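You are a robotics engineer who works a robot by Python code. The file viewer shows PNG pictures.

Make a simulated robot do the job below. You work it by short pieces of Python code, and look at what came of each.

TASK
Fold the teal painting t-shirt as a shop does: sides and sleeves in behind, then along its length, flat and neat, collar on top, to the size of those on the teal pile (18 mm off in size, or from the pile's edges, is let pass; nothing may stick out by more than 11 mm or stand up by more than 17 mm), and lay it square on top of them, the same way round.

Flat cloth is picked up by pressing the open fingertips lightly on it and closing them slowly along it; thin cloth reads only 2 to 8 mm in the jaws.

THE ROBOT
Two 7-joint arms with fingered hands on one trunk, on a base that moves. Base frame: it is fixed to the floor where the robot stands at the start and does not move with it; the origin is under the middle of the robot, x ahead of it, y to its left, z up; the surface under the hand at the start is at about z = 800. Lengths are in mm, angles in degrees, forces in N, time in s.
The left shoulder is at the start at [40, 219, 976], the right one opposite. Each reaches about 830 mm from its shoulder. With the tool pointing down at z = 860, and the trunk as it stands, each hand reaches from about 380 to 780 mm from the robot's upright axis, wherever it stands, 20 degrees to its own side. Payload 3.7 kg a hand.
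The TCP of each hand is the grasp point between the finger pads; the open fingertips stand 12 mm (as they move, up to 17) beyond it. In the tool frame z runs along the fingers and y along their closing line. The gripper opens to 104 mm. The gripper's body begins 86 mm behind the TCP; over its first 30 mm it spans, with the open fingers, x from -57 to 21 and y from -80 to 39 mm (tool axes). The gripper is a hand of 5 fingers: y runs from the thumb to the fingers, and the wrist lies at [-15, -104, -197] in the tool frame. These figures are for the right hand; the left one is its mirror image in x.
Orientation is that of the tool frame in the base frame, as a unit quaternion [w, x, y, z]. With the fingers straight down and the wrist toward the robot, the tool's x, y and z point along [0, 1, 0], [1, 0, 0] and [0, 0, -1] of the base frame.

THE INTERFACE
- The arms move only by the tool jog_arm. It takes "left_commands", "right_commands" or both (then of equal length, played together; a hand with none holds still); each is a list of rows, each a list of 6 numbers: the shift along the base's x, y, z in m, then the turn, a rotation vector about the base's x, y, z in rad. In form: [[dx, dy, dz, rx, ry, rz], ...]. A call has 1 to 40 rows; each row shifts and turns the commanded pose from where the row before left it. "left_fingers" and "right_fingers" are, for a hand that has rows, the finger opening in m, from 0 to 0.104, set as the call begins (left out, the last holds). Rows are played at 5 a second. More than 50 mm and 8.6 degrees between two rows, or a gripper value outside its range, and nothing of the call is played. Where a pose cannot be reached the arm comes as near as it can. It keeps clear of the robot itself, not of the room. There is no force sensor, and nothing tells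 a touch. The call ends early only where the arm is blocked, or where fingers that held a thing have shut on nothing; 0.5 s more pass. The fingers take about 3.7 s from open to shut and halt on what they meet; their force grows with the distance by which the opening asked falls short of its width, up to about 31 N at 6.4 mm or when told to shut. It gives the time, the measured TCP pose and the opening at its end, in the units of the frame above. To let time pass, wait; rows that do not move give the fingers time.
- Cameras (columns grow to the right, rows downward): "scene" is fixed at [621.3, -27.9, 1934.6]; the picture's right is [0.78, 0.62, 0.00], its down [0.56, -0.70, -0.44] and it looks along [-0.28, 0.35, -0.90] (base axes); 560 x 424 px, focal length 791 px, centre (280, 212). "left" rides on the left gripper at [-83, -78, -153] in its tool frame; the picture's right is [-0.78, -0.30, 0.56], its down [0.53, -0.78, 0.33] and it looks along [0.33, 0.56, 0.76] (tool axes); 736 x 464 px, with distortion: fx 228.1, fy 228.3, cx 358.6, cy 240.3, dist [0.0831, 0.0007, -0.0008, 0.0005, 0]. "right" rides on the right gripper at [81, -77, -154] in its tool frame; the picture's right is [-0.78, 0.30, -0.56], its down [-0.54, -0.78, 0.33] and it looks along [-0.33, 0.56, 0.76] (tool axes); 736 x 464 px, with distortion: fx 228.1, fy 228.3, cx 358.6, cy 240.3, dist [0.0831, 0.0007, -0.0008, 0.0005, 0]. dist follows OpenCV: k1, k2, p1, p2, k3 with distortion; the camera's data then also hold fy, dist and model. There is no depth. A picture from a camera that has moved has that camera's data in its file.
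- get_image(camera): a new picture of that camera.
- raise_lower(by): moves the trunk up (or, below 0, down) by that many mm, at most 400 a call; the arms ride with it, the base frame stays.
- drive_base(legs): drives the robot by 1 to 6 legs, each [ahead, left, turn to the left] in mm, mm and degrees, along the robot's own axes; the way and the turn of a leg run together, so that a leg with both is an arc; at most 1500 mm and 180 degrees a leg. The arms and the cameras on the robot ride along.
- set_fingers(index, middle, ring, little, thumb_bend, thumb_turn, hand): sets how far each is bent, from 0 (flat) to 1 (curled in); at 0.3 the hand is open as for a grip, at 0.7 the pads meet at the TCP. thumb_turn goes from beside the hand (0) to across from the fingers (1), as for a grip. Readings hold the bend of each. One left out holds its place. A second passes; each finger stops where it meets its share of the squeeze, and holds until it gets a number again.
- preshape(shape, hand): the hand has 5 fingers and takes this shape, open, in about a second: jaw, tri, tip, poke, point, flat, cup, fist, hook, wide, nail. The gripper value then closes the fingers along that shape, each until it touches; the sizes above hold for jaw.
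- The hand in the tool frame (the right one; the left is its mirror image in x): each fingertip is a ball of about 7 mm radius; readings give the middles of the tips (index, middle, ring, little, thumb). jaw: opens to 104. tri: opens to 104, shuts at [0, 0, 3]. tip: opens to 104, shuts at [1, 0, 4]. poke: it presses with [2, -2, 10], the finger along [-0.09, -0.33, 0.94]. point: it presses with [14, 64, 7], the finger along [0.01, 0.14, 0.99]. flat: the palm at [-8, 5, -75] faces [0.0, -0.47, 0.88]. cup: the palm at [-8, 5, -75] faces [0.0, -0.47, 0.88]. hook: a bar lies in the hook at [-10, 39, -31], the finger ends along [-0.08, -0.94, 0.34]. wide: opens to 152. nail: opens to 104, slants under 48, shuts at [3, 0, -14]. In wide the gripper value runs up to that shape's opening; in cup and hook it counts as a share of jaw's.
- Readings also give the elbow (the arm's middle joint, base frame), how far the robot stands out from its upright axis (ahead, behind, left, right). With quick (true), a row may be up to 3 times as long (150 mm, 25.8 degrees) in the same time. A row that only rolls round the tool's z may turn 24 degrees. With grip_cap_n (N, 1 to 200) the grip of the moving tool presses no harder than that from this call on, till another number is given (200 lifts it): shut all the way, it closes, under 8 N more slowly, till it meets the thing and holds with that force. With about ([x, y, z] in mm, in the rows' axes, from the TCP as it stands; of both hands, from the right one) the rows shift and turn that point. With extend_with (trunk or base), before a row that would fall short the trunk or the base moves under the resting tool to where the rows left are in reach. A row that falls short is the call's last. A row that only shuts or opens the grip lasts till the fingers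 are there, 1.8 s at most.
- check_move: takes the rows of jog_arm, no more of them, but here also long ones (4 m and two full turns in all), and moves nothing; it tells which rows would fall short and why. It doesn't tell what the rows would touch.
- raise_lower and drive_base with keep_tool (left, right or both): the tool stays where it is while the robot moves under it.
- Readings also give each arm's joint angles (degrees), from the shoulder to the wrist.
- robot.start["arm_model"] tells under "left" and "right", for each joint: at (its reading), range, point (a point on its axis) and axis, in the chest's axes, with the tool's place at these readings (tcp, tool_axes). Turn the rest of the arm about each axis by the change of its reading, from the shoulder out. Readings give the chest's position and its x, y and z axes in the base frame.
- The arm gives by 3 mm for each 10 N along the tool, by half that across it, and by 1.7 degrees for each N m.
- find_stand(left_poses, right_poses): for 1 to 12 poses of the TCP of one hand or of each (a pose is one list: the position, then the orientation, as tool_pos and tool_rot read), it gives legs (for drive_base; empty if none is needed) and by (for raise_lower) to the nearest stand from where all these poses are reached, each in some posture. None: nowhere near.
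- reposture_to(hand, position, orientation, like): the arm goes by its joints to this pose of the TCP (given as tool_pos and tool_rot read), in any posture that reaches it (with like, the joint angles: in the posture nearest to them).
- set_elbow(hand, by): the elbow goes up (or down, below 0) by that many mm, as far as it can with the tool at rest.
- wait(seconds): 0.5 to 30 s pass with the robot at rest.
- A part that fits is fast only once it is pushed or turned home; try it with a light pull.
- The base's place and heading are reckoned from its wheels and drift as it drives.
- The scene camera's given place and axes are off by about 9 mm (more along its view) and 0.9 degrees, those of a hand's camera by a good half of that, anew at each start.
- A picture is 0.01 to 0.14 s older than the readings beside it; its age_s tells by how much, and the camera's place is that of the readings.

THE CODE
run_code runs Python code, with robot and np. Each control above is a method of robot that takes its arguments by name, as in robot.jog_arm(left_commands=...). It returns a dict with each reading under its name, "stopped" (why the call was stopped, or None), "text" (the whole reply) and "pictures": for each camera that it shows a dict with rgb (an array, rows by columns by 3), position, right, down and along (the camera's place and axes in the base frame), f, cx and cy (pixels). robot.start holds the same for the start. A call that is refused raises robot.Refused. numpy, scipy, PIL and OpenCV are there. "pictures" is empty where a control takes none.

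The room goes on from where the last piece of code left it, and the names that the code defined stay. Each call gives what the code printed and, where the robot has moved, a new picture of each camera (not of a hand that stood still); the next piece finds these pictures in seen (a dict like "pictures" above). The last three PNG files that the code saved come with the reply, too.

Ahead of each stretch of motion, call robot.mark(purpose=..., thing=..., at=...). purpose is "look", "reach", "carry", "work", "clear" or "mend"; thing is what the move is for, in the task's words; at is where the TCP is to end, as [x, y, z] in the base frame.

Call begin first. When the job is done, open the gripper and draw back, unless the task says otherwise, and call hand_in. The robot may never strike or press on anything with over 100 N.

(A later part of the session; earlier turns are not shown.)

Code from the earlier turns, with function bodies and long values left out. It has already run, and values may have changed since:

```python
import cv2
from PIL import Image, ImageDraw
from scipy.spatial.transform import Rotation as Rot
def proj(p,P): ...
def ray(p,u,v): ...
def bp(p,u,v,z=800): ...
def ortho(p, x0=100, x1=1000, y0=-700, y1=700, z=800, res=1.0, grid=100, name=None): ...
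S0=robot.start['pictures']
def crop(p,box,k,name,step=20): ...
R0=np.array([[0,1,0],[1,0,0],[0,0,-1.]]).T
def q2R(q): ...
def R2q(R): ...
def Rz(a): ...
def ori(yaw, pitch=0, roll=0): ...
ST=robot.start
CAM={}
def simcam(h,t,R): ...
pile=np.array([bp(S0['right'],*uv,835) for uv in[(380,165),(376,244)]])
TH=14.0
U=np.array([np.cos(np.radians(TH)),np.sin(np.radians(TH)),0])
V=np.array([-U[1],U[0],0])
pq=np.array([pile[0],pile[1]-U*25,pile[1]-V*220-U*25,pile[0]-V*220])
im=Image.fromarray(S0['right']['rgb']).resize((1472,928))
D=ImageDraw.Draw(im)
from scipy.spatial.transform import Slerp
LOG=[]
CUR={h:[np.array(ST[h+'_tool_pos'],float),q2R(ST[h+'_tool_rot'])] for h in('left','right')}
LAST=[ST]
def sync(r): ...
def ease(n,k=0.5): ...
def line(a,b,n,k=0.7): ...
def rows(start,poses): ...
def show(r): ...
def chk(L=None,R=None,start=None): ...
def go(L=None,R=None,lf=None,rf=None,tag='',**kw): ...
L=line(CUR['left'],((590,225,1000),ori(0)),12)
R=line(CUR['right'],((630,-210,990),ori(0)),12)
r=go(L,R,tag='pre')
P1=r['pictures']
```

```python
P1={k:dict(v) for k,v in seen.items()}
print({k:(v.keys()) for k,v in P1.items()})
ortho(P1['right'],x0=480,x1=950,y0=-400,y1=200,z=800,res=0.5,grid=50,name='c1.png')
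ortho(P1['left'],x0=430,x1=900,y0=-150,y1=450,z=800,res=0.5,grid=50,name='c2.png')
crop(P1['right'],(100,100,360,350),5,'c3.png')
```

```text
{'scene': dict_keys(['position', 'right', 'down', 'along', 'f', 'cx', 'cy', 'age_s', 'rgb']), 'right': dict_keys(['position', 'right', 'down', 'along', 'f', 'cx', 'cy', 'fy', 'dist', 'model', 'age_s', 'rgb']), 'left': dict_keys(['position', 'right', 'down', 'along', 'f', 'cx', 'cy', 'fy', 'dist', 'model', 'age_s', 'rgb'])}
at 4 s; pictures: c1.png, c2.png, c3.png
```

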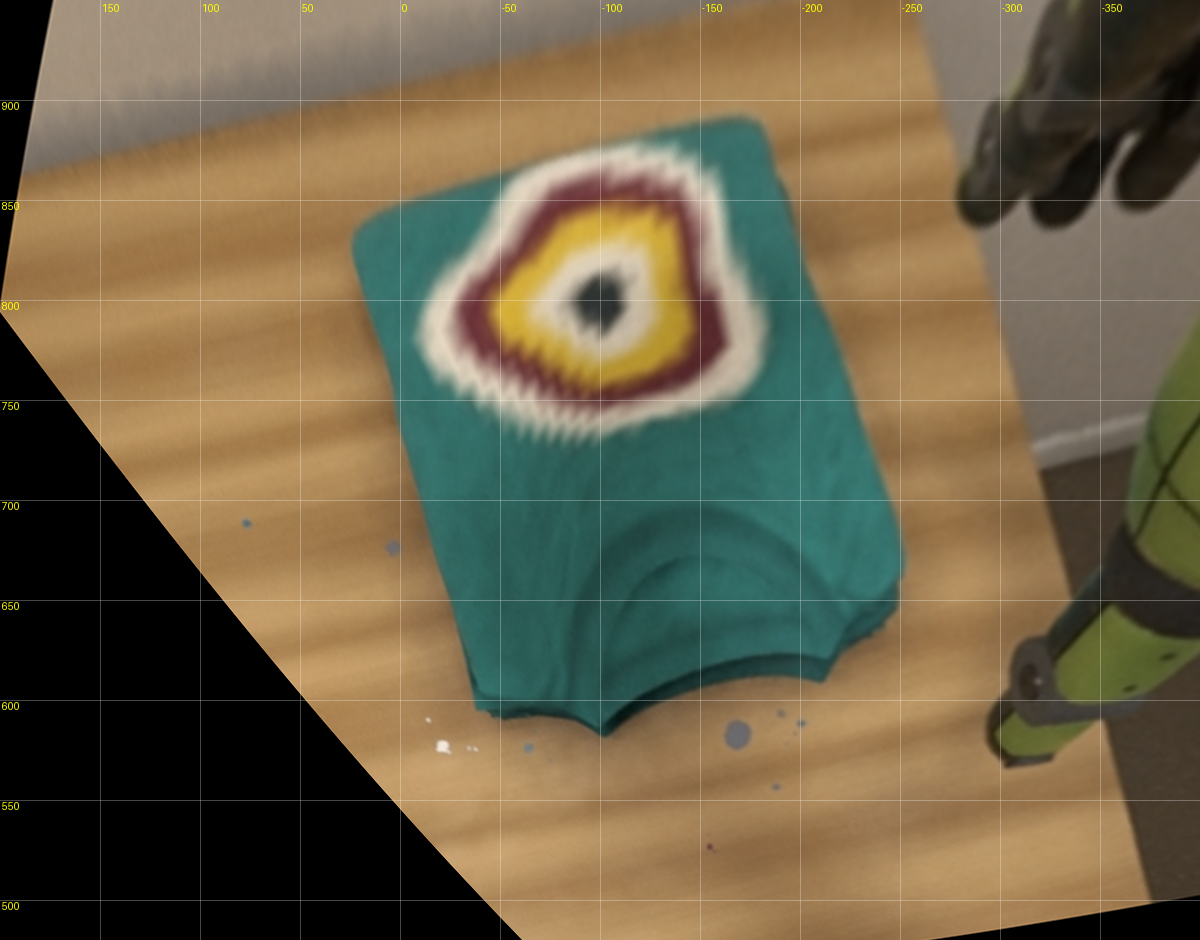

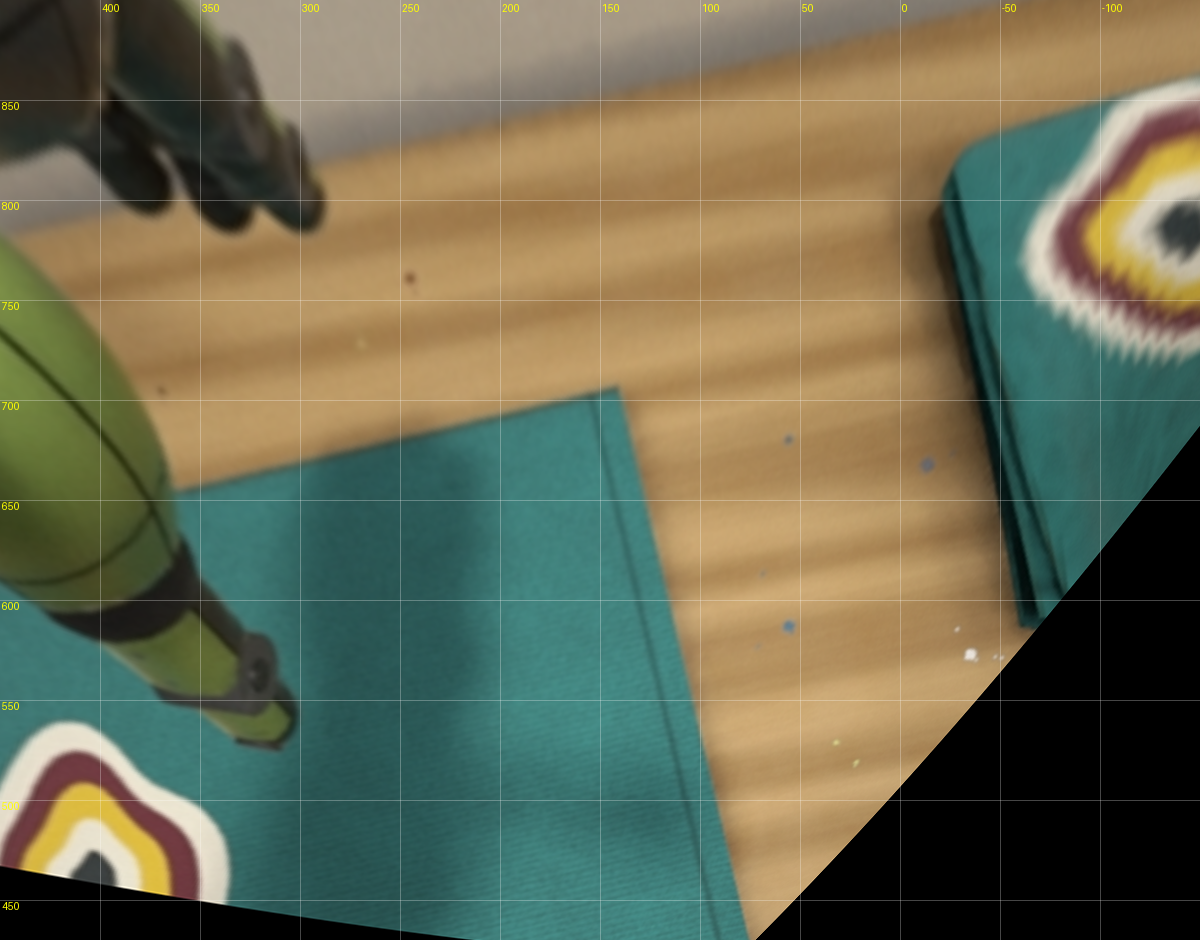

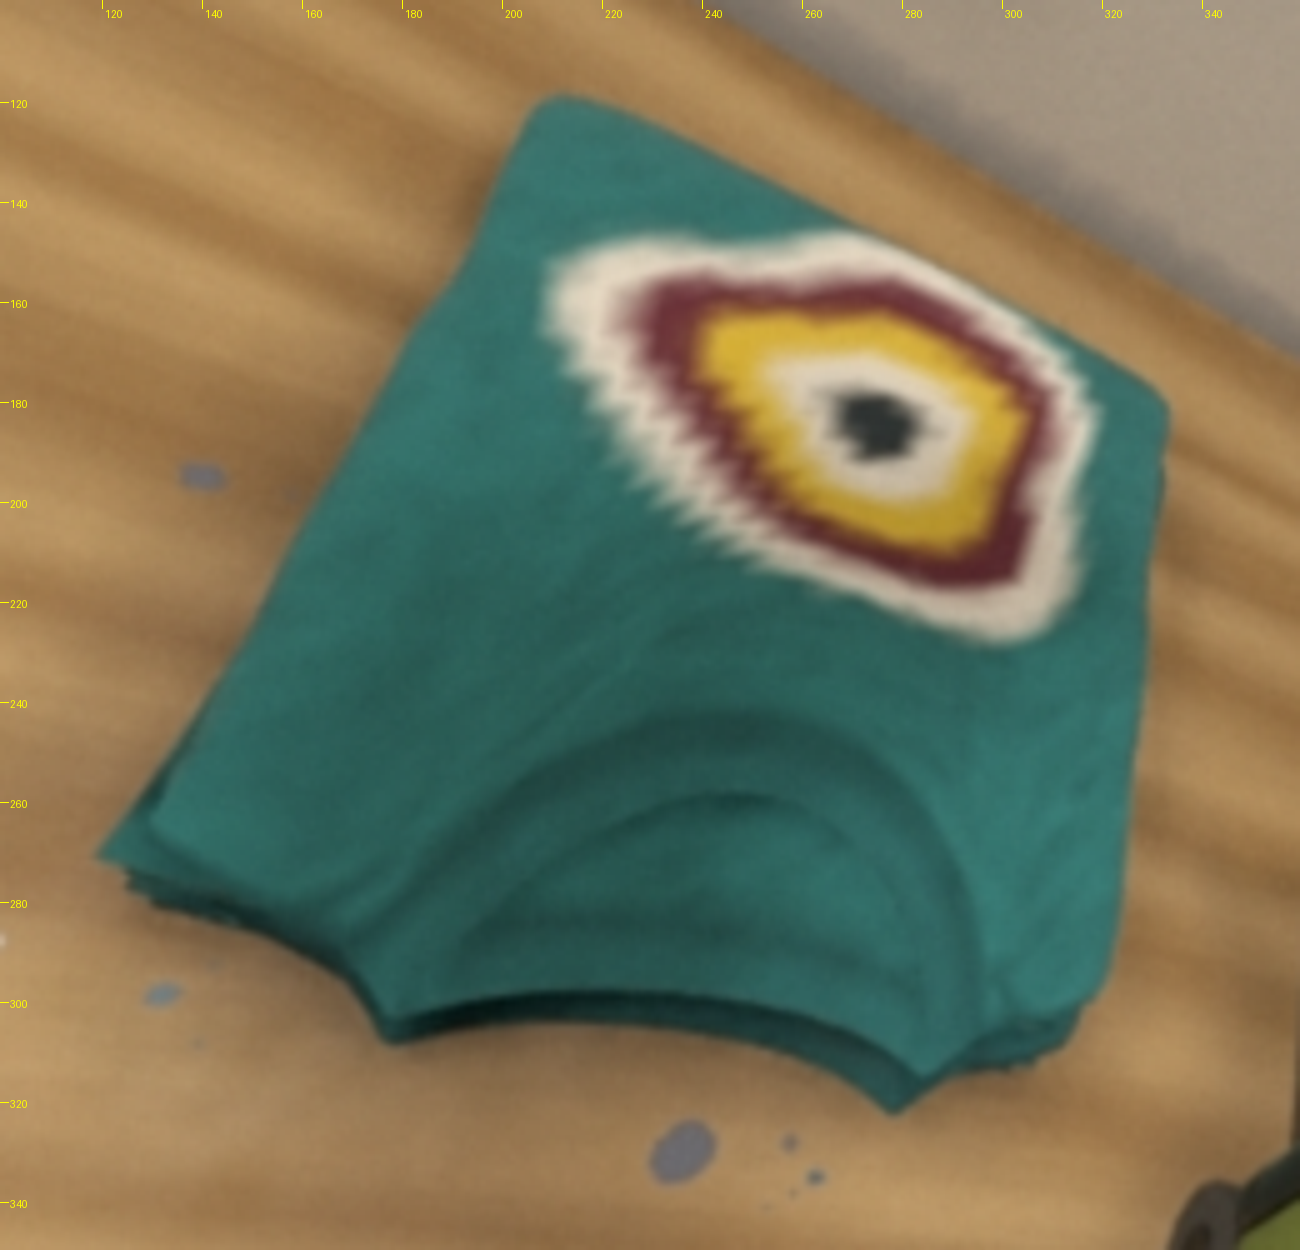

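```python
from scipy import ndimage as ndi
from scipy.optimize import least_squares
VIEWS={'s0':('scene',S0['scene']),'r0':('right',S0['right']),'l0':('left',S0['left']),'r1':('right',P1['right']),'l1':('left',P1['left'])}
def blob(p,uv,rad=4):
    im=p['rgb'].astype(float); u,v=int(round(uv[0])),int(round(uv[1])); w=14
    pad=np.pad(im,((w,w),(w,w),(0,0)),mode='edge'); pa=pad[v:v+2*w+1,u:u+2*w+1]
    bg=np.stack([ndi.median_filter(pa[...,c],13) for c in range(3)],-1)
    d=ndi.gaussian_filter(np.linalg.norm(pa-bg,axis=-1),0.8)
    yy,xx=np.mgrid[-w:w+1,-w:w+1]; m=(xx**2+yy**2<=rad**2); i=np.unravel_index(np.argmax(d*m),d.shape)
    lab,_=ndi.label(d>0.55*d[i]); mk=lab==lab[i]; ww=(d-0.55*d[i])*mk
    return np.array([u+(xx*ww).sum()/ww.sum(),v+(yy*ww).sum()/ww.sum()]),d[i]
# approximate places (x,y on z=800) as they appear in each view
ap={'A':{'r0':(688,63),'l0':(674,54),'r1':(688,77),'l1':(680,56)},
    'B':{'r0':(592,61),'l0':(581,54),'l1':(587,56)},
    'C':{'r0':(676,-8),'r1':(676,4),'l1':(667,-13)},
    'D':{'r0':(580,-33),'r1':(577,-21),'l1':(573,-35)},
    'E':{'r0':(578,-75),'r1':(576,-64)},
    'F':{'r0':(766,259),'l0':(756,244),'l1':(761,245)},
    'G':{'r0':(318,166),'l0':(316,160),'s0':(323,134)},
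    'H':{'r0':(708,386),'l1':(705,369),'s0':(712,351)},
    'I':{'r0':(533,35),'l1':(529,32)},
    'J':{'r0':(522,25),'l1':(518,22),'l0':(511,21)}}
OBS=[]
for k,d in ap.items():
    for v,xy in d.items():
        p=VIEWS[v][1]; uv0=proj(p,[*xy,800]); uv,s=blob(p,uv0,3); OBS.append((k,v,uv)); print(k,v,uv0.round(1),uv.round(1),round(s))
def darkc(p,uv,r=9):
    u,v=int(uv[0]),int(uv[1]); pa=p['rgb'][max(v-r,0):v+r+1,u-r:u+r+1].astype(float).mean(-1); m=pa<(pa.min()+np.percentile(pa,90))/2
    lab,_=ndi.label(m); mk=lab==lab[np.unravel_index(np.argmin(ndi.gaussian_filter(pa,1.5)),pa.shape)]; c=ndi.center_of_mass(mk); return np.array([u-r+c[1],max(v-r,0)+c[0]])
OBS+=[('eye','s0',darkc(S0['scene'],(366,292),12)),('eye','l0',darkc(S0['left'],(421,223),9))]
OBS+=[('peye','r1',darkc(P1['right'],(275,185),11)),('peye','l1',darkc(P1['left'],(626,42),17)),('peye','r0',np.array([406.3,197.8]))]
print(OBS[-5:])
# contact sheet for corners
def sheet(items,name,r=12,k=10):
    W=(2*r+1)*k; n=len(items); nc=min(n,6); I=Image.new('RGB',(W*nc,W*((n+nc-1)//nc)))
    for i,(lab,p,uv) in enumerate(items):
        u,v=int(round(uv[0])),int(round(uv[1])); im=Image.fromarray(p['rgb']).crop((u-r,v-r,u+r+1,v+r+1)).resize((W,W),Image.BICUBIC); D=ImageDraw.Draw(im)
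        x,y=(uv[0]-u+r+.5)*k,(uv[1]-v+r+.5)*k; D.line([(x-6,y),(x+6,y)],fill='red'); D.line([(x,y-6),(x,y+6)],fill='red'); D.text((3,3),f'{lab} {uv[0]:.1f},{uv[1]:.1f}',fill='yellow')
        I.paste(im,(W*(i%nc),W*(i//nc)))
    I.save(name)
CO=[('hemF','r0',(301.8,151)),('hemF','l0',(480,63.5)),('hemF','l1',(443.5,219.5)),('hemN','r0',(243,351)),
('slN1','s0',(218.3,189.5)),('slN1','l0',(533,391)),('slN2','s0',(224.8,257)),('slN2','l0',(549.3,299)),('pitN','s0',(249.5,258)),('pitN','l0',(514,285.5)),
('earN','s0',(375.7,180.3)),('earN','l0',(373,305)),('earF','s0',(443.8,207.3)),('earF','l0',(347,264)),
('pitF','s0',(478.5,356.3)),('pitF','l0',(380,173.5)),('pitF','r0',(80,22.5)),('slF2','s0',(499,375)),('slF2','l0',(376,162)),('slF2','r0',(112,20))]
sheet([(a+' '+b,VIEWS[b][1],c) for a,b,c in CO],'c1.png')
```

```text
A r0 [332.7 186.7] [332.4 186.7] 17
A l0 [534.3  28.7] [534.   28.6] 18
A r1 [ 63.  143.3] [ 63.7 143.1] 66
A l1 [509.8 198.5] [509.7 198.2] 36
B r0 [315.7 219.9] [315.4 219.7] 37
B l0 [575.4  44.2] [575.6  44.5] 50
B l1 [565.6 251.6] [565.8 251.5] 75
C r0 [356.7 209.9] [356.7 209.7] 19
C r1 [139.3 194.7] [140.  194.8] 39
C l1 [577.2 170.7] [577.1 170. ] 37
D r0 [352.  250.2] [351.8 250.3] 76
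D r1 [ 77.7 278.7] [ 78.1 278.6] 136
D l1 [696.5 213.4] [696.2 213.4] 135
E r0 [367.5 261.3] [367.5 260.9] 19
E r1 [131.8 298.6] [131.9 298.6] 45
F r0 [265.4  98.4] [265.3  98.1] 42
F l0 [422.1  94.8] [422.1  94.7] 23
F l1 [380.7 230. ] [380.7 230. ] 44
G r0 [118.7 355.6] [117.7 355.7] 71
G l0 [655.6 191.9] [654.6 192.5] 70
G s0 [189.4 363.2] [189.7 363. ] 112
H r0 [169.   48.6] [168.2  48.3] 23
H l1 [340.2 285.9] [339.4 290.1] 17
H s0 [496.2 413.5] [496.6 413.4] 115
I r0 [314.7 251.6] [314.3 251.3] 14
I l1 [649.7 287.8] [649.6 287.9] 48
J r0 [316.9 259.3] [317.3 258.5] 10
J l1 [679.3 294.1] [677.8 293.2] 57
J l0 [648.   35.4] [646.6  35.2] 9
[('eye', 's0', array([365.87864078, 292.80582524])), ('eye', 'l0', array([420.54368932, 222.87378641])), ('peye', 'r1', array([274.71666667, 184.71111111])), ('peye', 'l1', array([626.18803419,  42.60042735])), ('peye', 'r0', array([406.3, 197.8]))]
at 4 s; pictures: c1.png
```

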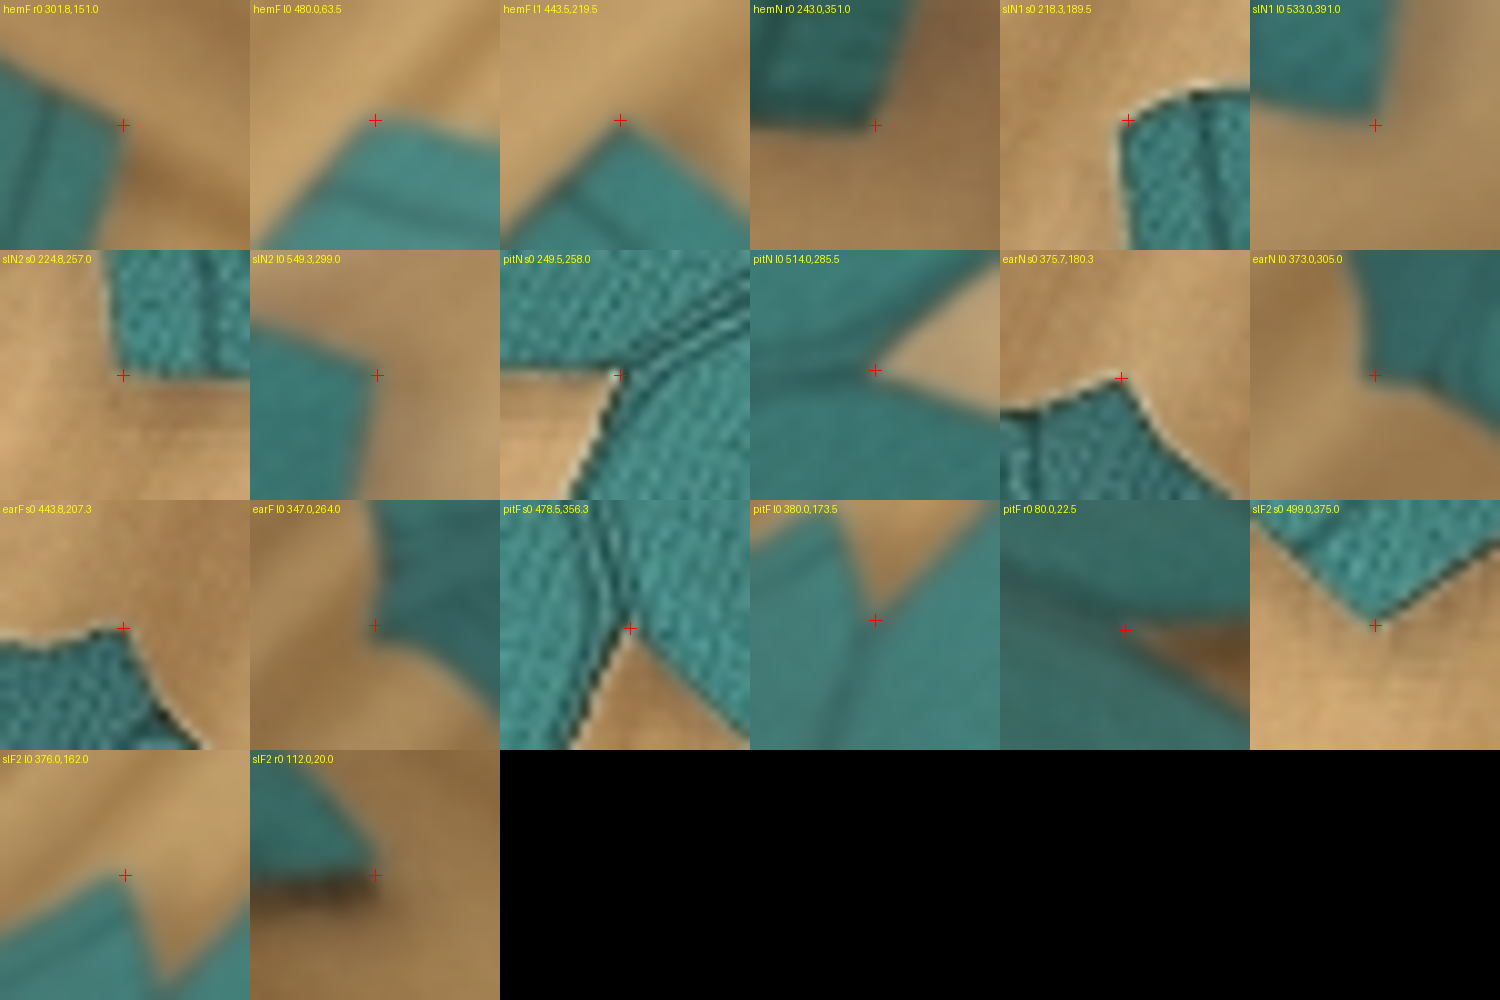

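```python
CO=[('hemF','r0',(302.3,151)),('hemF','l0',(479.5,63.2)),('hemF','l1',(443.7,219.3)),('hemN','r0',(242.5,352)),
('slN1','s0',(217.5,189.8)),('slN1','l0',(533.5,390.5)),('slN2','s0',(224.5,257)),('slN2','l0',(549.6,298.2)),('pitN','s0',(249.8,257.7)),('pitN','l0',(513.7,285.5)),
('earN','s0',(375.7,180.1)),('earN','l0',(371.8,305.6)),('earF','s0',(444.0,207.2)),('earF','l0',(346.3,265.5)),
('pitF','s0',(478.5,356.0)),('pitF','l0',(380.3,174)),('pitF','r0',(80,22.3)),('slF2','s0',(499,375)),('slF2','l0',(376,161.5)),('slF2','r0',(112.7,19.6))]
OBS=[o for o in OBS if not((o[0]=='H' and o[1]=='l1') or (o[0]=='J' and o[1]!='l1'))]+[(a,b,np.array(c)) for a,b,c in CO]
def corr(p,m,d=None):
    A=np.stack([p['right'],p['down'],p['along']],1); q=dict(p)
    pos=np.array(p['position'])+A@m[:3]; A=A@Rot.from_rotvec(np.radians(m[3:6])).as_matrix()
    if d is not None: pos=pos+d[:3]; A=Rot.from_rotvec(np.radians(d[3:6])).as_matrix()@A
    q['position']=pos; q['right'],q['down'],q['along']=A[:,0],A[:,1],A[:,2]; return q
def BA(OBS,VIEWS,extra=None,verbose=True):
    pts=sorted({o[0] for o in OBS}); vs=list(VIEWS); cams=['scene','left','right']
    X0=[]
    for k in pts:
        o=[o for o in OBS if o[0]==k][0]; X0.append(bp(VIEWS[o[1]][1],*o[2],830 if k[0]=='p' and k[1]!='i' else 800))
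    x0=np.r_[np.zeros(18),np.zeros(6*len(vs)),800,np.ravel(X0)]
    def un(x):
        M={c:x[6*i:6*i+6] for i,c in enumerate(cams)}; Dv={v:x[18+6*i:24+6*i] for i,v in enumerate(vs)}; n=18+6*len(vs)
        return M,Dv,x[n],dict(zip(pts,x[n+1:].reshape(-1,3)))
    def f(x):
        M,Dv,zt,X=un(x); C={v:corr(VIEWS[v][1],M[VIEWS[v][0]],Dv[v]) for v in vs}; r=[]
        for k,v,uv in OBS: r+=list((proj(C[v],X[k])-uv)/(0.35 if len(k)==1 else 0.7))
        for c in cams: r+=list(M[c][:3]/(6 if c=='scene' else 3))+list(M[c][3:]/(0.6 if c=='scene' else 0.35))
        for v in vs:
            s=0.01 if VIEWS[v][0]=='scene' else 1; r+=list(Dv[v][:3]/(1.8*s))+list(Dv[v][3:]/(0.2*s))
        for k in pts:
            if len(k)==1: r.append((X[k][2]-zt)/0.1)
            elif k[:2]=='pe' or k[:2]=='pl': pass
            else: r.append((X[k][2]-zt-4)/3)
        r.append((zt-800)/8)
        return np.array(r)
    so=least_squares(f,x0,loss='soft_l1',f_scale=2); M,Dv,zt,X=un(so.x)
    if verbose:
        cov=np.linalg.inv(so.jac.T@so.jac); n=18+6*len(vs)
        print('cost',so.cost,'zt',zt,'+-',cov[n,n]**.5)
        for c in M: print(c,M[c].round(2))
        for v in Dv: print(v,Dv[v].round(2))
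        for k in X: print(k,X[k].round(1),'uv',round(X[k]@U,1),round(X[k]@V,1))
        print('max res',np.abs(so.fun[:2*len(OBS)]).max())
    return M,Dv,zt,X
M,Dv,ZT,X=BA(OBS,VIEWS)
```

```text
cost 29.578359634717394 zt 802.5345186935364 +- 3.59186168480016
scene [ 4.51 -6.51 20.35  0.62  0.38 -0.15]
left [-6.24 -2.64 -3.97 -0.53 -0.05 -0.41]
right [ 0.1   5.    5.71 -0.03  0.36  0.1 ]
s0 [-0.  0. -0.  0.  0. -0.]
r0 [ 0.04  0.72  0.55  0.19 -0.16 -0.08]
l0 [0.41 0.58 1.91 0.01 0.03 0.04]
r1 [-0.28 -2.34 -2.64 -0.3   0.09  0.02]
l1 [ 0.08 -0.23  0.38 -0.02  0.03  0.14]
A [683.7  58.6 802.5] uv 677.6 -108.6
B [589.1  57.2 802.5] uv 585.5 -87.1
C [672.  -11.7 802.5] uv 649.2 -174.0
D [576.4 -35.1 802.5] uv 550.8 -173.5
E [575.2 -76.5 802.5] uv 539.6 -213.3
F [762.6 251.2 802.5] uv 800.8 59.3
G [320.1 161.5 802.5] uv 349.6 79.3
H [704.4 376.2 802.5] uv 774.5 194.6
I [530.7  32.3 802.5] uv 522.8 -97.1
J [520.7  22.  802.5] uv 510.6 -104.6
earF [468.2 600.9 806.2] uv 599.7 469.8
earN [355.5 572.6 806.8] uv 483.5 469.6
eye [456.1 406.4 806.5] uv 540.9 284.0
hemF [706.7 144.8 807.6] uv 720.8 -30.5
hemN [355.   57.4 806.5] uv 358.3 -30.2
peye [ 766.6 -113.8  836.1] uv 716.3 -295.9
pitF [640.3 429.4 804.4] uv 725.2 261.8
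pitN [283.4 342.  805.8] uv 357.7 263.3
slF2 [678.3 423.  806. ] uv 760.5 246.4
slN1 [169.1 399.4 807.9] uv 260.6 346.6
slN2 [252.7 318.1 806.6] uv 322.1 247.5
max res 3.5749527019175633
at 4 s; pictures: none, as the robot has not moved
```

```python
def W(u,v,z): return U*u+V*v+np.array([0,0,z])
def T(P): P=np.asarray(P); return np.array([P@U,P@V,P[...,2]]).T
def orthoT(p,u0,u1,v0,v1,z,res=0.5,grid=50,name=None,polys=(),gamma=1):
    us=np.arange(u1,u0,-res); vs=np.arange(v1,v0,-res); A,B=np.meshgrid(us,vs,indexing='ij')
    P=A[...,None]*U+B[...,None]*V+np.array([0,0,z])
    uv=np.nan_to_num(proj(p,P),nan=-100).astype(np.float32); im=cv2.remap(p['rgb'],uv[...,0],uv[...,1],cv2.INTER_CUBIC)
    if gamma!=1: im=(255*(im/255.)**gamma).astype(np.uint8)
    I=Image.fromarray(im); D=ImageDraw.Draw(I,'RGBA')
    if grid:
        for x in np.arange(np.ceil(u0/grid)*grid,u1,grid):
            D.line([(0,(u1-x)/res),(I.width,(u1-x)/res)],fill=(255,255,255,60)); D.text((2,(u1-x)/res),f'{x:.0f}',fill=(255,255,0))
        for y in np.arange(np.ceil(v0/grid)*grid,v1,grid):
            D.line([((v1-y)/res,0),((v1-y)/res,I.height)],fill=(255,255,255,60)); D.text(((v1-y)/res+2,2),f'{y:.0f}',fill=(255,255,0))
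    for pl in polys: D.line([((v1-b)/res,(u1-a)/res) for a,b in pl],fill=(255,0,0,200))
    if name: I.save(name)
    return I
CV={v:corr(VIEWS[v][1],M[VIEWS[v][0]],Dv[v]) for v in VIEWS}
def hcat(ims,name):
    I=Image.new('RGB',(sum(i.width for i in ims),max(i.height for i in ims))); x=0
    for i in ims: I.paste(i,(x,0)); x+=i.width
    I.save(name)
hcat([orthoT(CV['r1'],500,830,-430,-160,z,0.4,25) for z in(833,815)],'c1.png')
hcat([orthoT(CV['l1'],500,830,-430,-160,z,0.4,25) for z in(833,806)],'c2.png')
orthoT(CV['s0'],200,880,-60,600,806.5,0.6,50,'c3.png');
```

```text
at 4 s; pictures: c1.png, c2.png, c3.png
```

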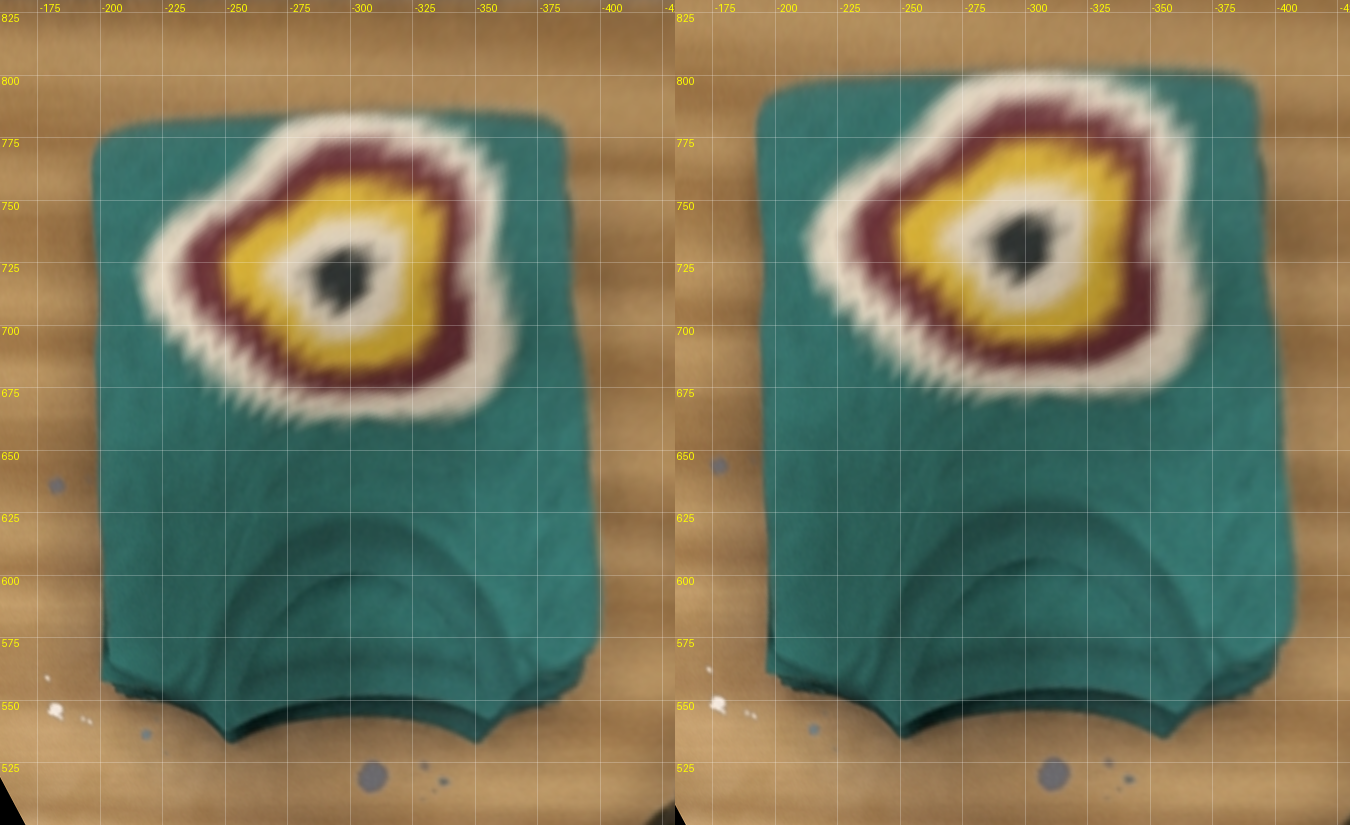

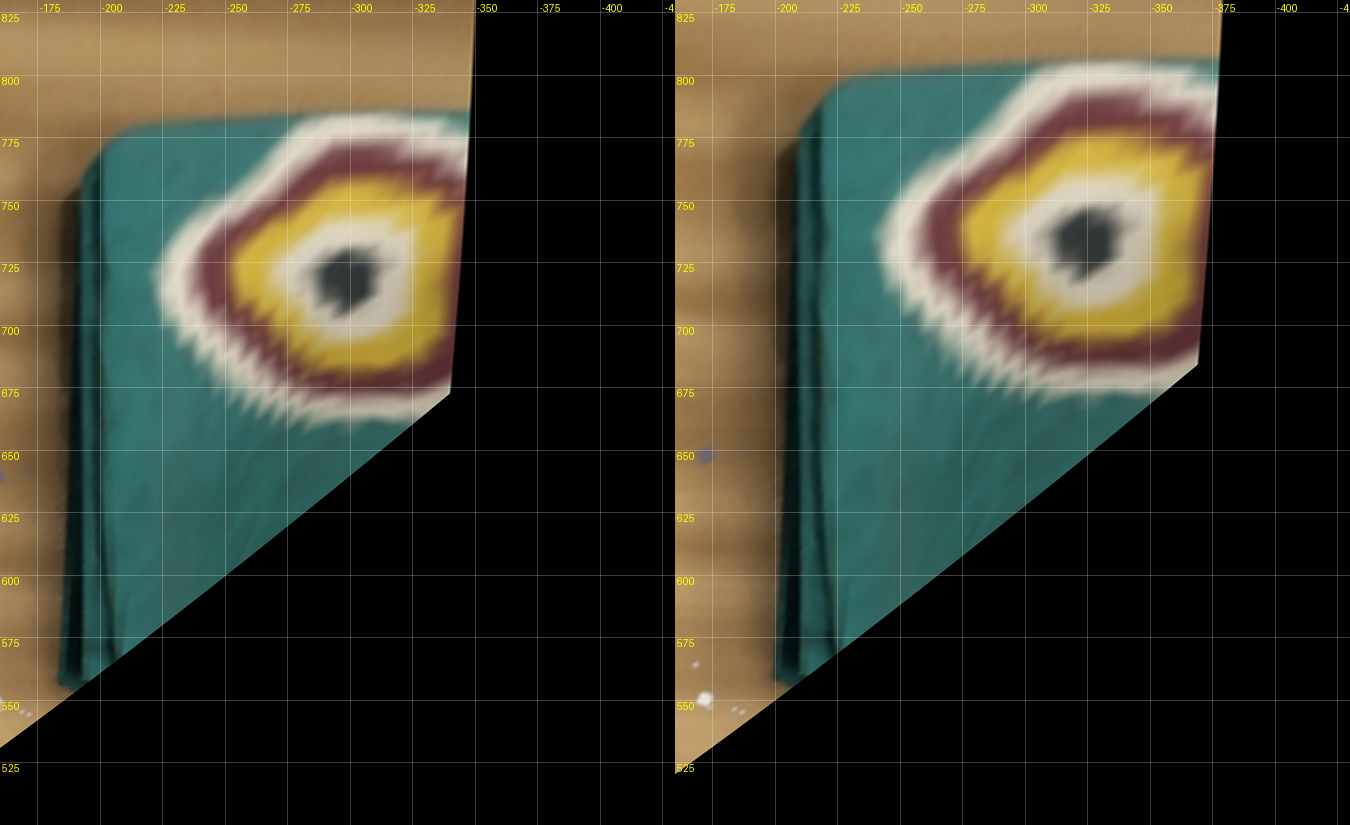

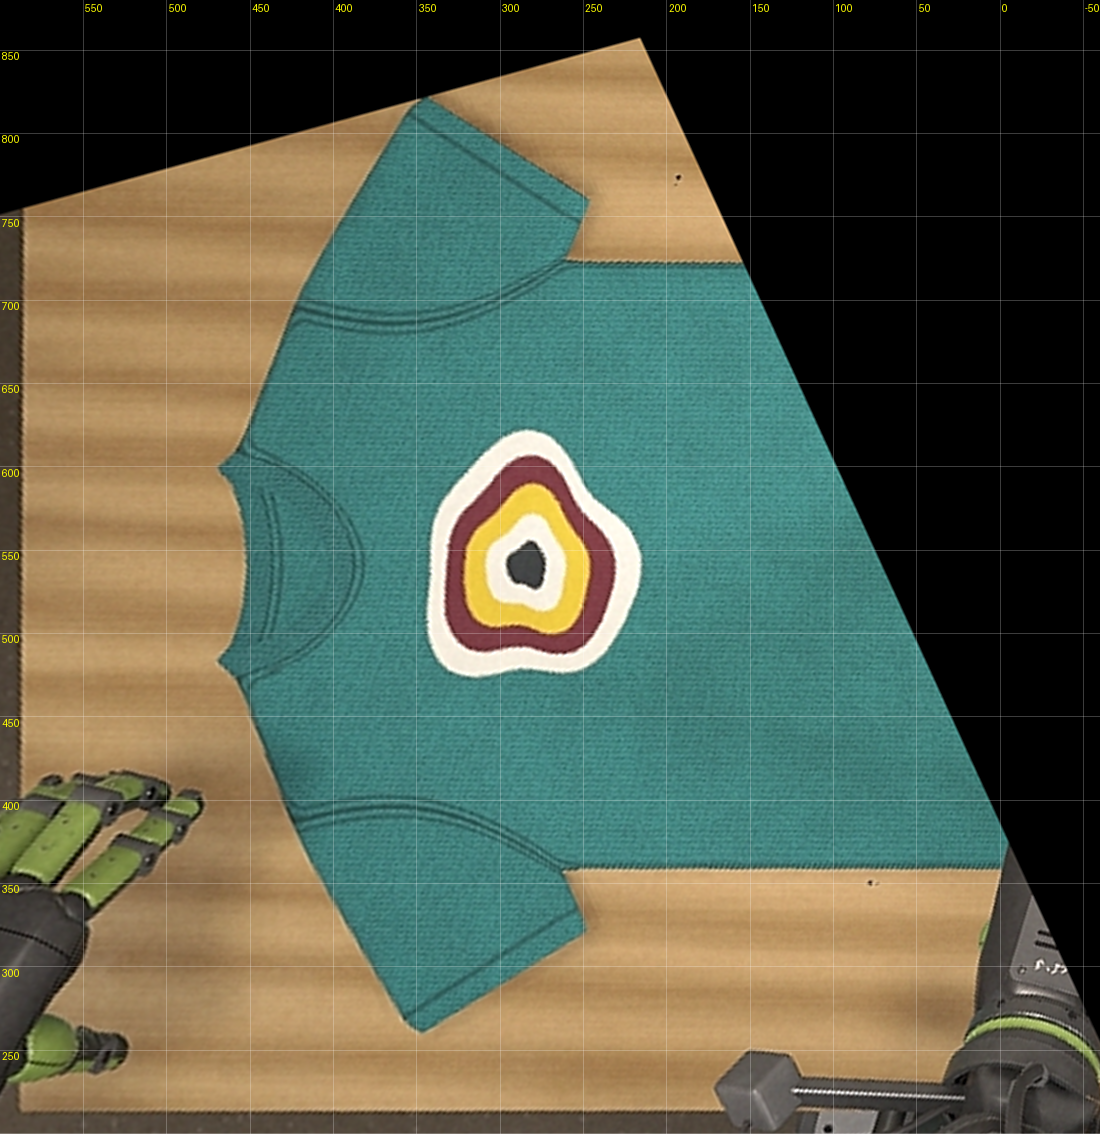

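```python
b=LAST[0]['robot x, y, heading']
def leg_to(b,u,v,head):
    d=W(u,v,0)-np.array([b[0],b[1],0]); th=head-b[2]
    a=Rz(-(b[2]+th/2))@d/np.sinc(np.radians(th/2)/np.pi); return [float(a[0]),float(a[1]),float(th)]
leg=leg_to(b,0,203,14); print(leg)
robot.mark(purpose="reach",thing="teal painting t-shirt (stand square to it)",at=W(634,-8,990).round().tolist())
r=robot.drive_base(legs=[leg]); LOG.append(('drive',r)); LAST[0]=r; sync(r); show(r); print(r['text'])
for h in('left','right'): print(h,T(CUR[h][0]))
```

```text
[-21.194623414413368, 201.74816465341442, 14.0]
t 5.6 stopped None base [-45.1, 196.9, 14.0] chest [-43.6, 200.5, 975.0]
  left [471.9, 561.1, 1000.4] [-0.001, 0.615, 0.788, 0.001] w 103.7 j [-42.8, 145.3, 55.3, 78.8, 105.0, -63.8, 37.9] elb [85.0, 631.0, 1166.2]
  right [617.0, 149.4, 990.8] [0.0, 0.614, 0.79, -0.001] w 103.7 j [111.8, 33.1, -86.2, 67.7, 80.0, -80.9, 34.8] elb [334.2, -93.1, 1079.9]
t: 5.6
left_tool_pos: [471.9, 561.1, 1000.4]
left_tool_rot: [-0.001, 0.615, 0.788, 0.001]
left_width: 103.7
left_shape: jaw
left_bend: [0.3, 0.3, 0.3, 0.3, 0.3, 0.97]
left_fingertips: [[-5.5, 57.8, 2.9], [11.0, 58.9, 3.9], [28.4, 59.5, 0.0], [42.8, 57.0, -18.5], [0.5, -58.7, 2.3]]
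left_joint angles: [-42.8, 145.3, 55.3, 78.8, 105.0, -63.8, 37.9]
left_elbow: [85.0, 631.0, 1166.2]
right_tool_pos: [617.0, 149.4, 990.8]
right_tool_rot: [0.0, 0.614, 0.79, -0.001]
right_width: 103.7
right_shape: jaw
right_bend: [0.3, 0.3, 0.3, 0.3, 0.3, 0.97]
right_fingertips: [[5.8, 57.9, 3.1], [-11.2, 59.1, 4.3], [-28.3, 59.1, 0.0], [-42.8, 57.2, -18.8], [-0.3, -58.4, 1.8]]
right_joint angles: [111.8, 33.1, -86.2, 67.7, 80.0, -80.9, 34.8]
right_elbow: [334.2, -93.1, 1079.9]
trunk travel left (down, up): [-213.0, 259.0]
robot x, y, heading: [-45.1, 196.9, 14.0]
stands out: [710.0, 430.0, 470.0, 440.0]
chest position: [-43.6, 200.5, 975.0]
chest axes: [[0.9697, 0.2442, -0.0019], [-0.2442, 0.9697, -0.0009], [0.0017, 0.0013, 1.0]]
left [ 593.62492885  430.26998948 1000.4       ]
right [634.81559431  -4.30362808 990.8       ]
at 6 s; pictures: scene, right, left
```

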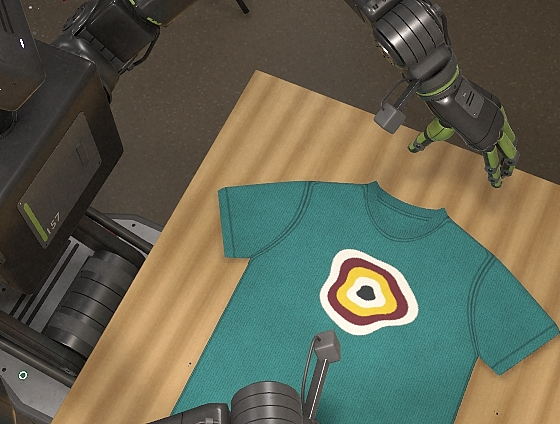

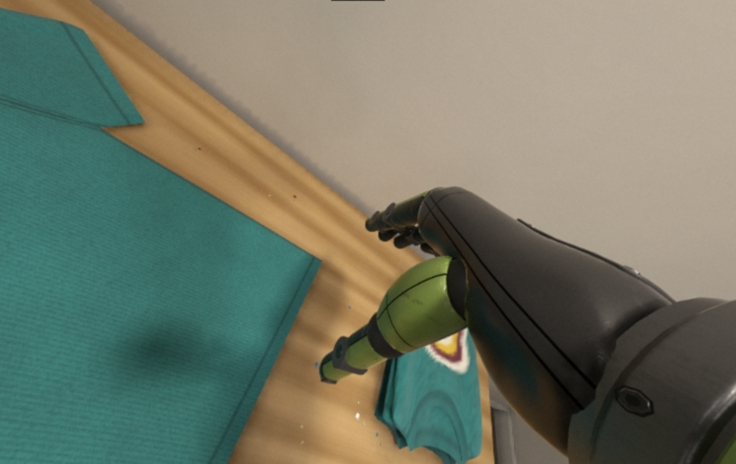

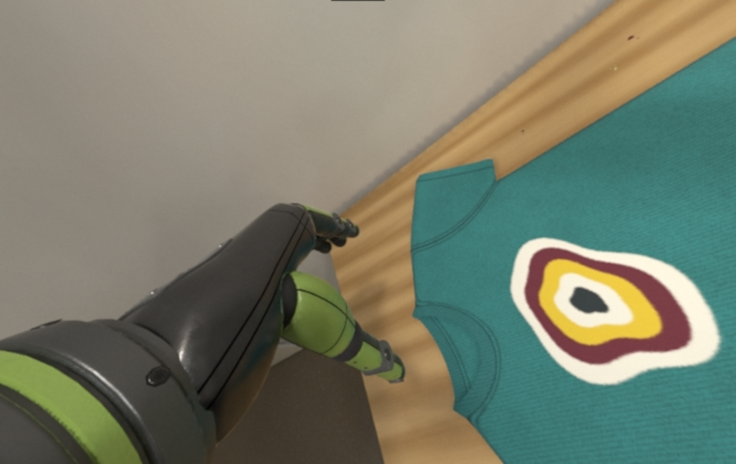

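```python
P2={k:dict(v) for k,v in seen.items()}
VIEWS['r2']=('right',P2['right']); VIEWS['l2']=('left',P2['left'])
items=[]
for v,base in(('r2','r1'),('l2','l1')):
    p=corr(VIEWS[v][1],M[VIEWS[v][0]],Dv[base])
    for k in X:
        uv=proj(p,X[k])
        if np.all(np.isfinite(uv)) and 5<uv[0]<730 and 5<uv[1]<458: items.append((k+' '+v,p,uv))
sheet(items,'c1.png',r=14,k=8)
crop(P2['left'],(380,140,600,450),4,'c2.png')
```

```text
at 6 s; pictures: c1.png, c2.png
```

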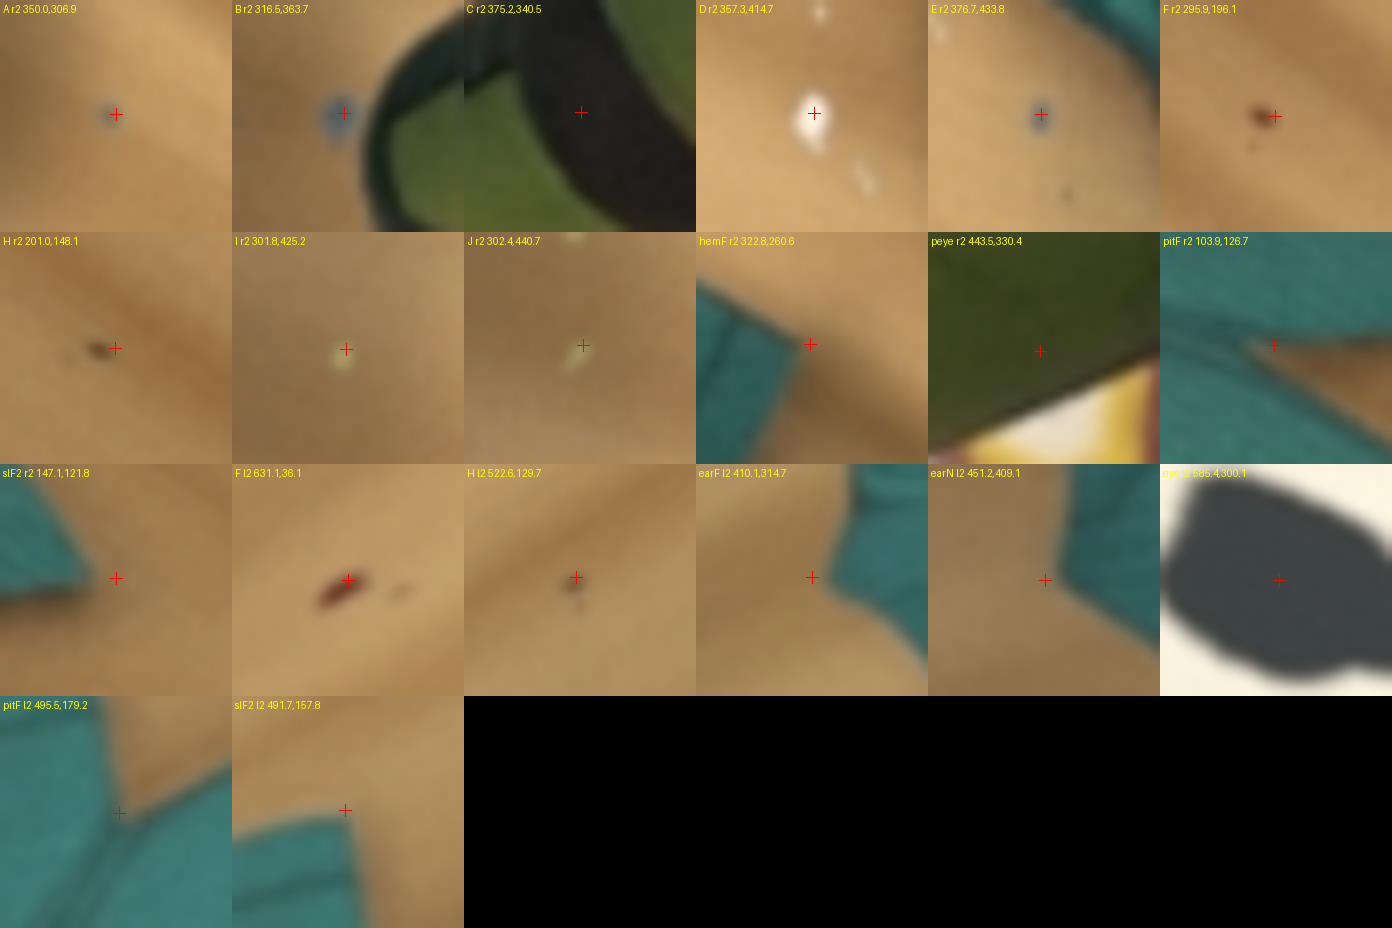

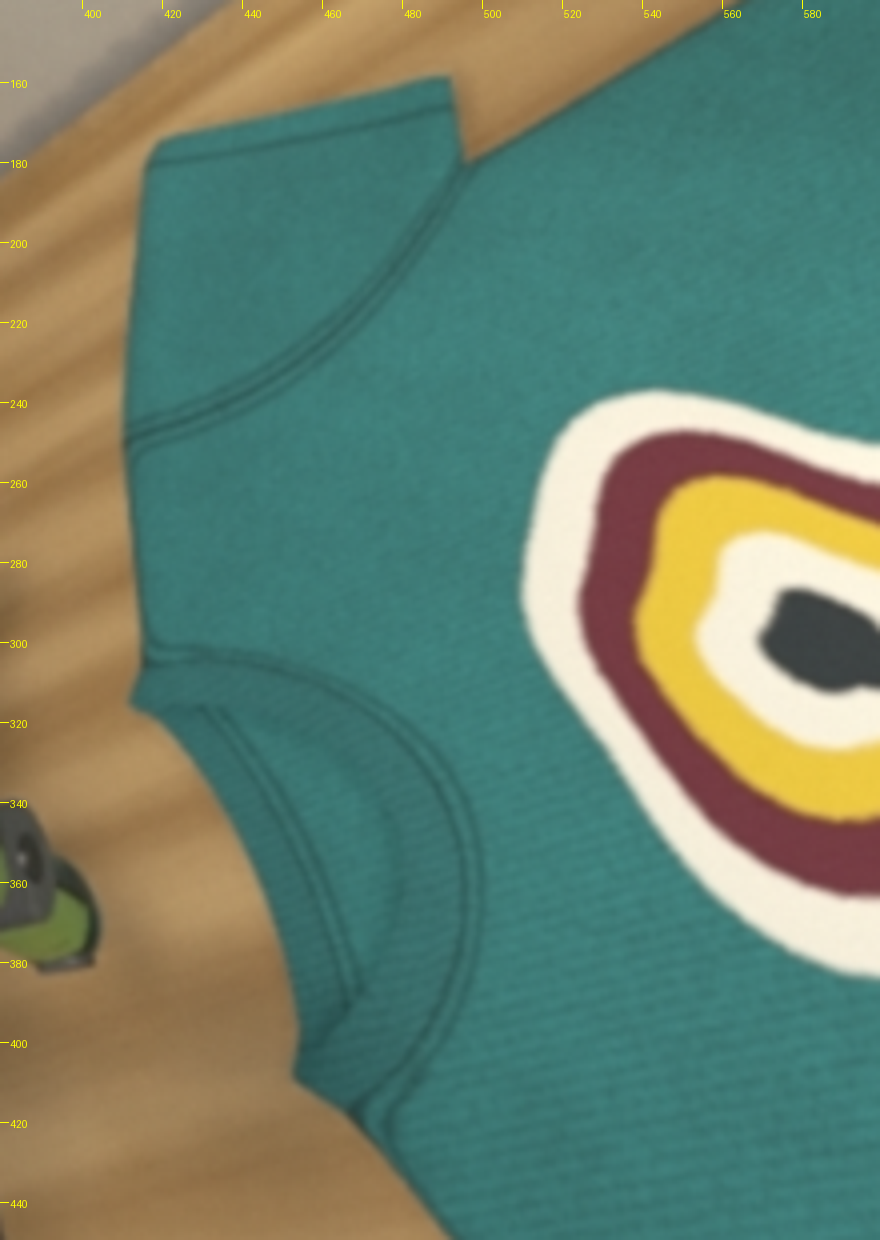

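```python
for v,ks in(('r2','ABDEFHIJ'),('l2','FH')):
    p=corr(VIEWS[v][1],M[VIEWS[v][0]],Dv[v[0]+'1'])
    for k in ks:
        uv,s=blob(p,proj(p,X[k]),3); OBS.append((k,v,uv))
OBS+=[('hemF','r2',np.array([321.8,260.6])),('pitF','r2',np.array([100,126.5])),('slF2','r2',np.array([144.8,122.5])),
      ('earF','l2',np.array([411.2,315.7])),('earN','l2',np.array([452.3,409.1])),('pitF','l2',np.array([495.6,180.7])),('slF2','l2',np.array([492,158.3])),('eye','l2',darkc(P2['left'],(586,300),22))]
M,Dv,ZT,X=BA(OBS,VIEWS)
CV={v:corr(VIEWS[v][1],M[VIEWS[v][0]],Dv[v]) for v in VIEWS}
def pose(u,v,z,yaw=0,pitch=0,roll=0): return (W(u,v,z),ori(TH+yaw,pitch,roll))
def path(start,wps):
    out=[];a=start
    for w,n in wps: out+=line(a,w,n,0); a=w
    return out
def both(f): return f(415),f(-8)
L,R=[path(CUR[h],[(pose(641,v,818),5),(pose(440,v,1010),7),(pose(560,v,900,0,-15),6),(pose(660,v,830,0,-35),6),(pose(700,v,900,0,-20),4)]) for h,v in(('left',415),('right',-8))]
chk(L,R);
```

```text
cost 33.864267621826485 zt 802.0532885065111 +- 3.5381785019724505
scene [ 3.98 -7.78 19.05  0.6   0.38 -0.23]
left [-6.91 -2.64 -4.78 -0.6  -0.09 -0.4 ]
right [-0.08  6.86  6.44  0.01  0.46  0.11]
s0 [-0.  0. -0.  0.  0.  0.]
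r0 [-0.1   1.51  1.36  0.29 -0.15  0.01]
l0 [-0.05  0.45  1.61 -0.02  0.05  0.06]
r1 [-0.14 -1.41 -1.86 -0.2   0.06  0.04]
l1 [ 0.13 -0.39 -0.08 -0.02  0.05  0.15]
r2 [ 0.2  -1.57 -1.5  -0.14 -0.03 -0.13]
l2 [ 0.26  0.36  0.86  0.06 -0.02 -0.02]
A [683.6  59.  802.1] uv 677.6 -108.2
B [588.9  57.4 802. ] uv 585.3 -86.7
C [671.9 -11.5 802.1] uv 649.1 -173.7
D [576.1 -35.  802. ] uv 550.5 -173.3
E [574.9 -76.3 802.1] uv 539.4 -213.1
F [762.5 252.2 802.1] uv 800.8 60.2
G [319.4 161.5 802. ] uv 349.0 79.4
H [704.2 377.3 802.1] uv 774.6 195.7
I [530.3  32.4 802.1] uv 522.4 -96.8
J [520.3  22.1 802.1] uv 510.2 -104.4
earF [467.1 601.8 805.9] uv 598.8 470.9
earN [354.9 573.7 805.8] uv 483.2 470.8
eye [455.  406.6 806.7] uv 539.9 284.4
hemF [706.8 145.4 807. ] uv 721.0 -29.9
hemN [354.4  57.4 806.1] uv 357.7 -30.0
peye [ 766.8 -113.6  835.5] uv 716.5 -295.7
pitF [639.7 430.8 803.8] uv 724.9 263.3
pitN [282.5 342.3 805.4] uv 356.9 263.8
slF2 [677.9 423.8 805.8] uv 760.3 247.3
slN1 [167.7 399.7 807.3] uv 259.5 347.3
slN2 [251.7 318.3 806.1] uv 321.2 248.0
max res 3.6565595670582445
left hand would fall short: row 20, 21, 22, 23, 24 (row 20: joint 1, 2 at its end (1 is at the shoulder); short by 13.0 mm and 2.0 degrees; no clear posture reaches the last pose from here; it does with the base 100.0 mm ahead and 0.0 to the left; it does with the tool turned by [24.0, -16.0, -7.0] degrees about the base axes; with extend_with the robot looks for a place from which the rows are in reach)
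right hand would fall short: row 23, 24 (row 23: the arm is stretched; short by 5.0 mm and 1.0 degrees; no clear posture reaches the last pose from here; it does with the base 100.0 mm ahead and 0.0 to the left; it does with the tool turned by [24.0, -16.0, -7.0] degrees about the base axes; with extend_with the robot looks for a place from which the rows are in reach)
left fingertips at the last pose, as now bent (base frame): [[632.0, 578.0, 877.0], [628.0, 595.0, 876.0], [626.0, 612.0, 880.0], [626.0, 627.0, 898.0], [524.0, 557.0, 918.0]]
right fingertips at the last pose, as now bent (base frame): [[731.0, 179.0, 877.0], [736.0, 163.0, 876.0], [742.0, 147.0, 879.0], [750.0, 133.0, 898.0], [626.0, 147.0, 918.0]]
at 6 s; pictures: scene
```

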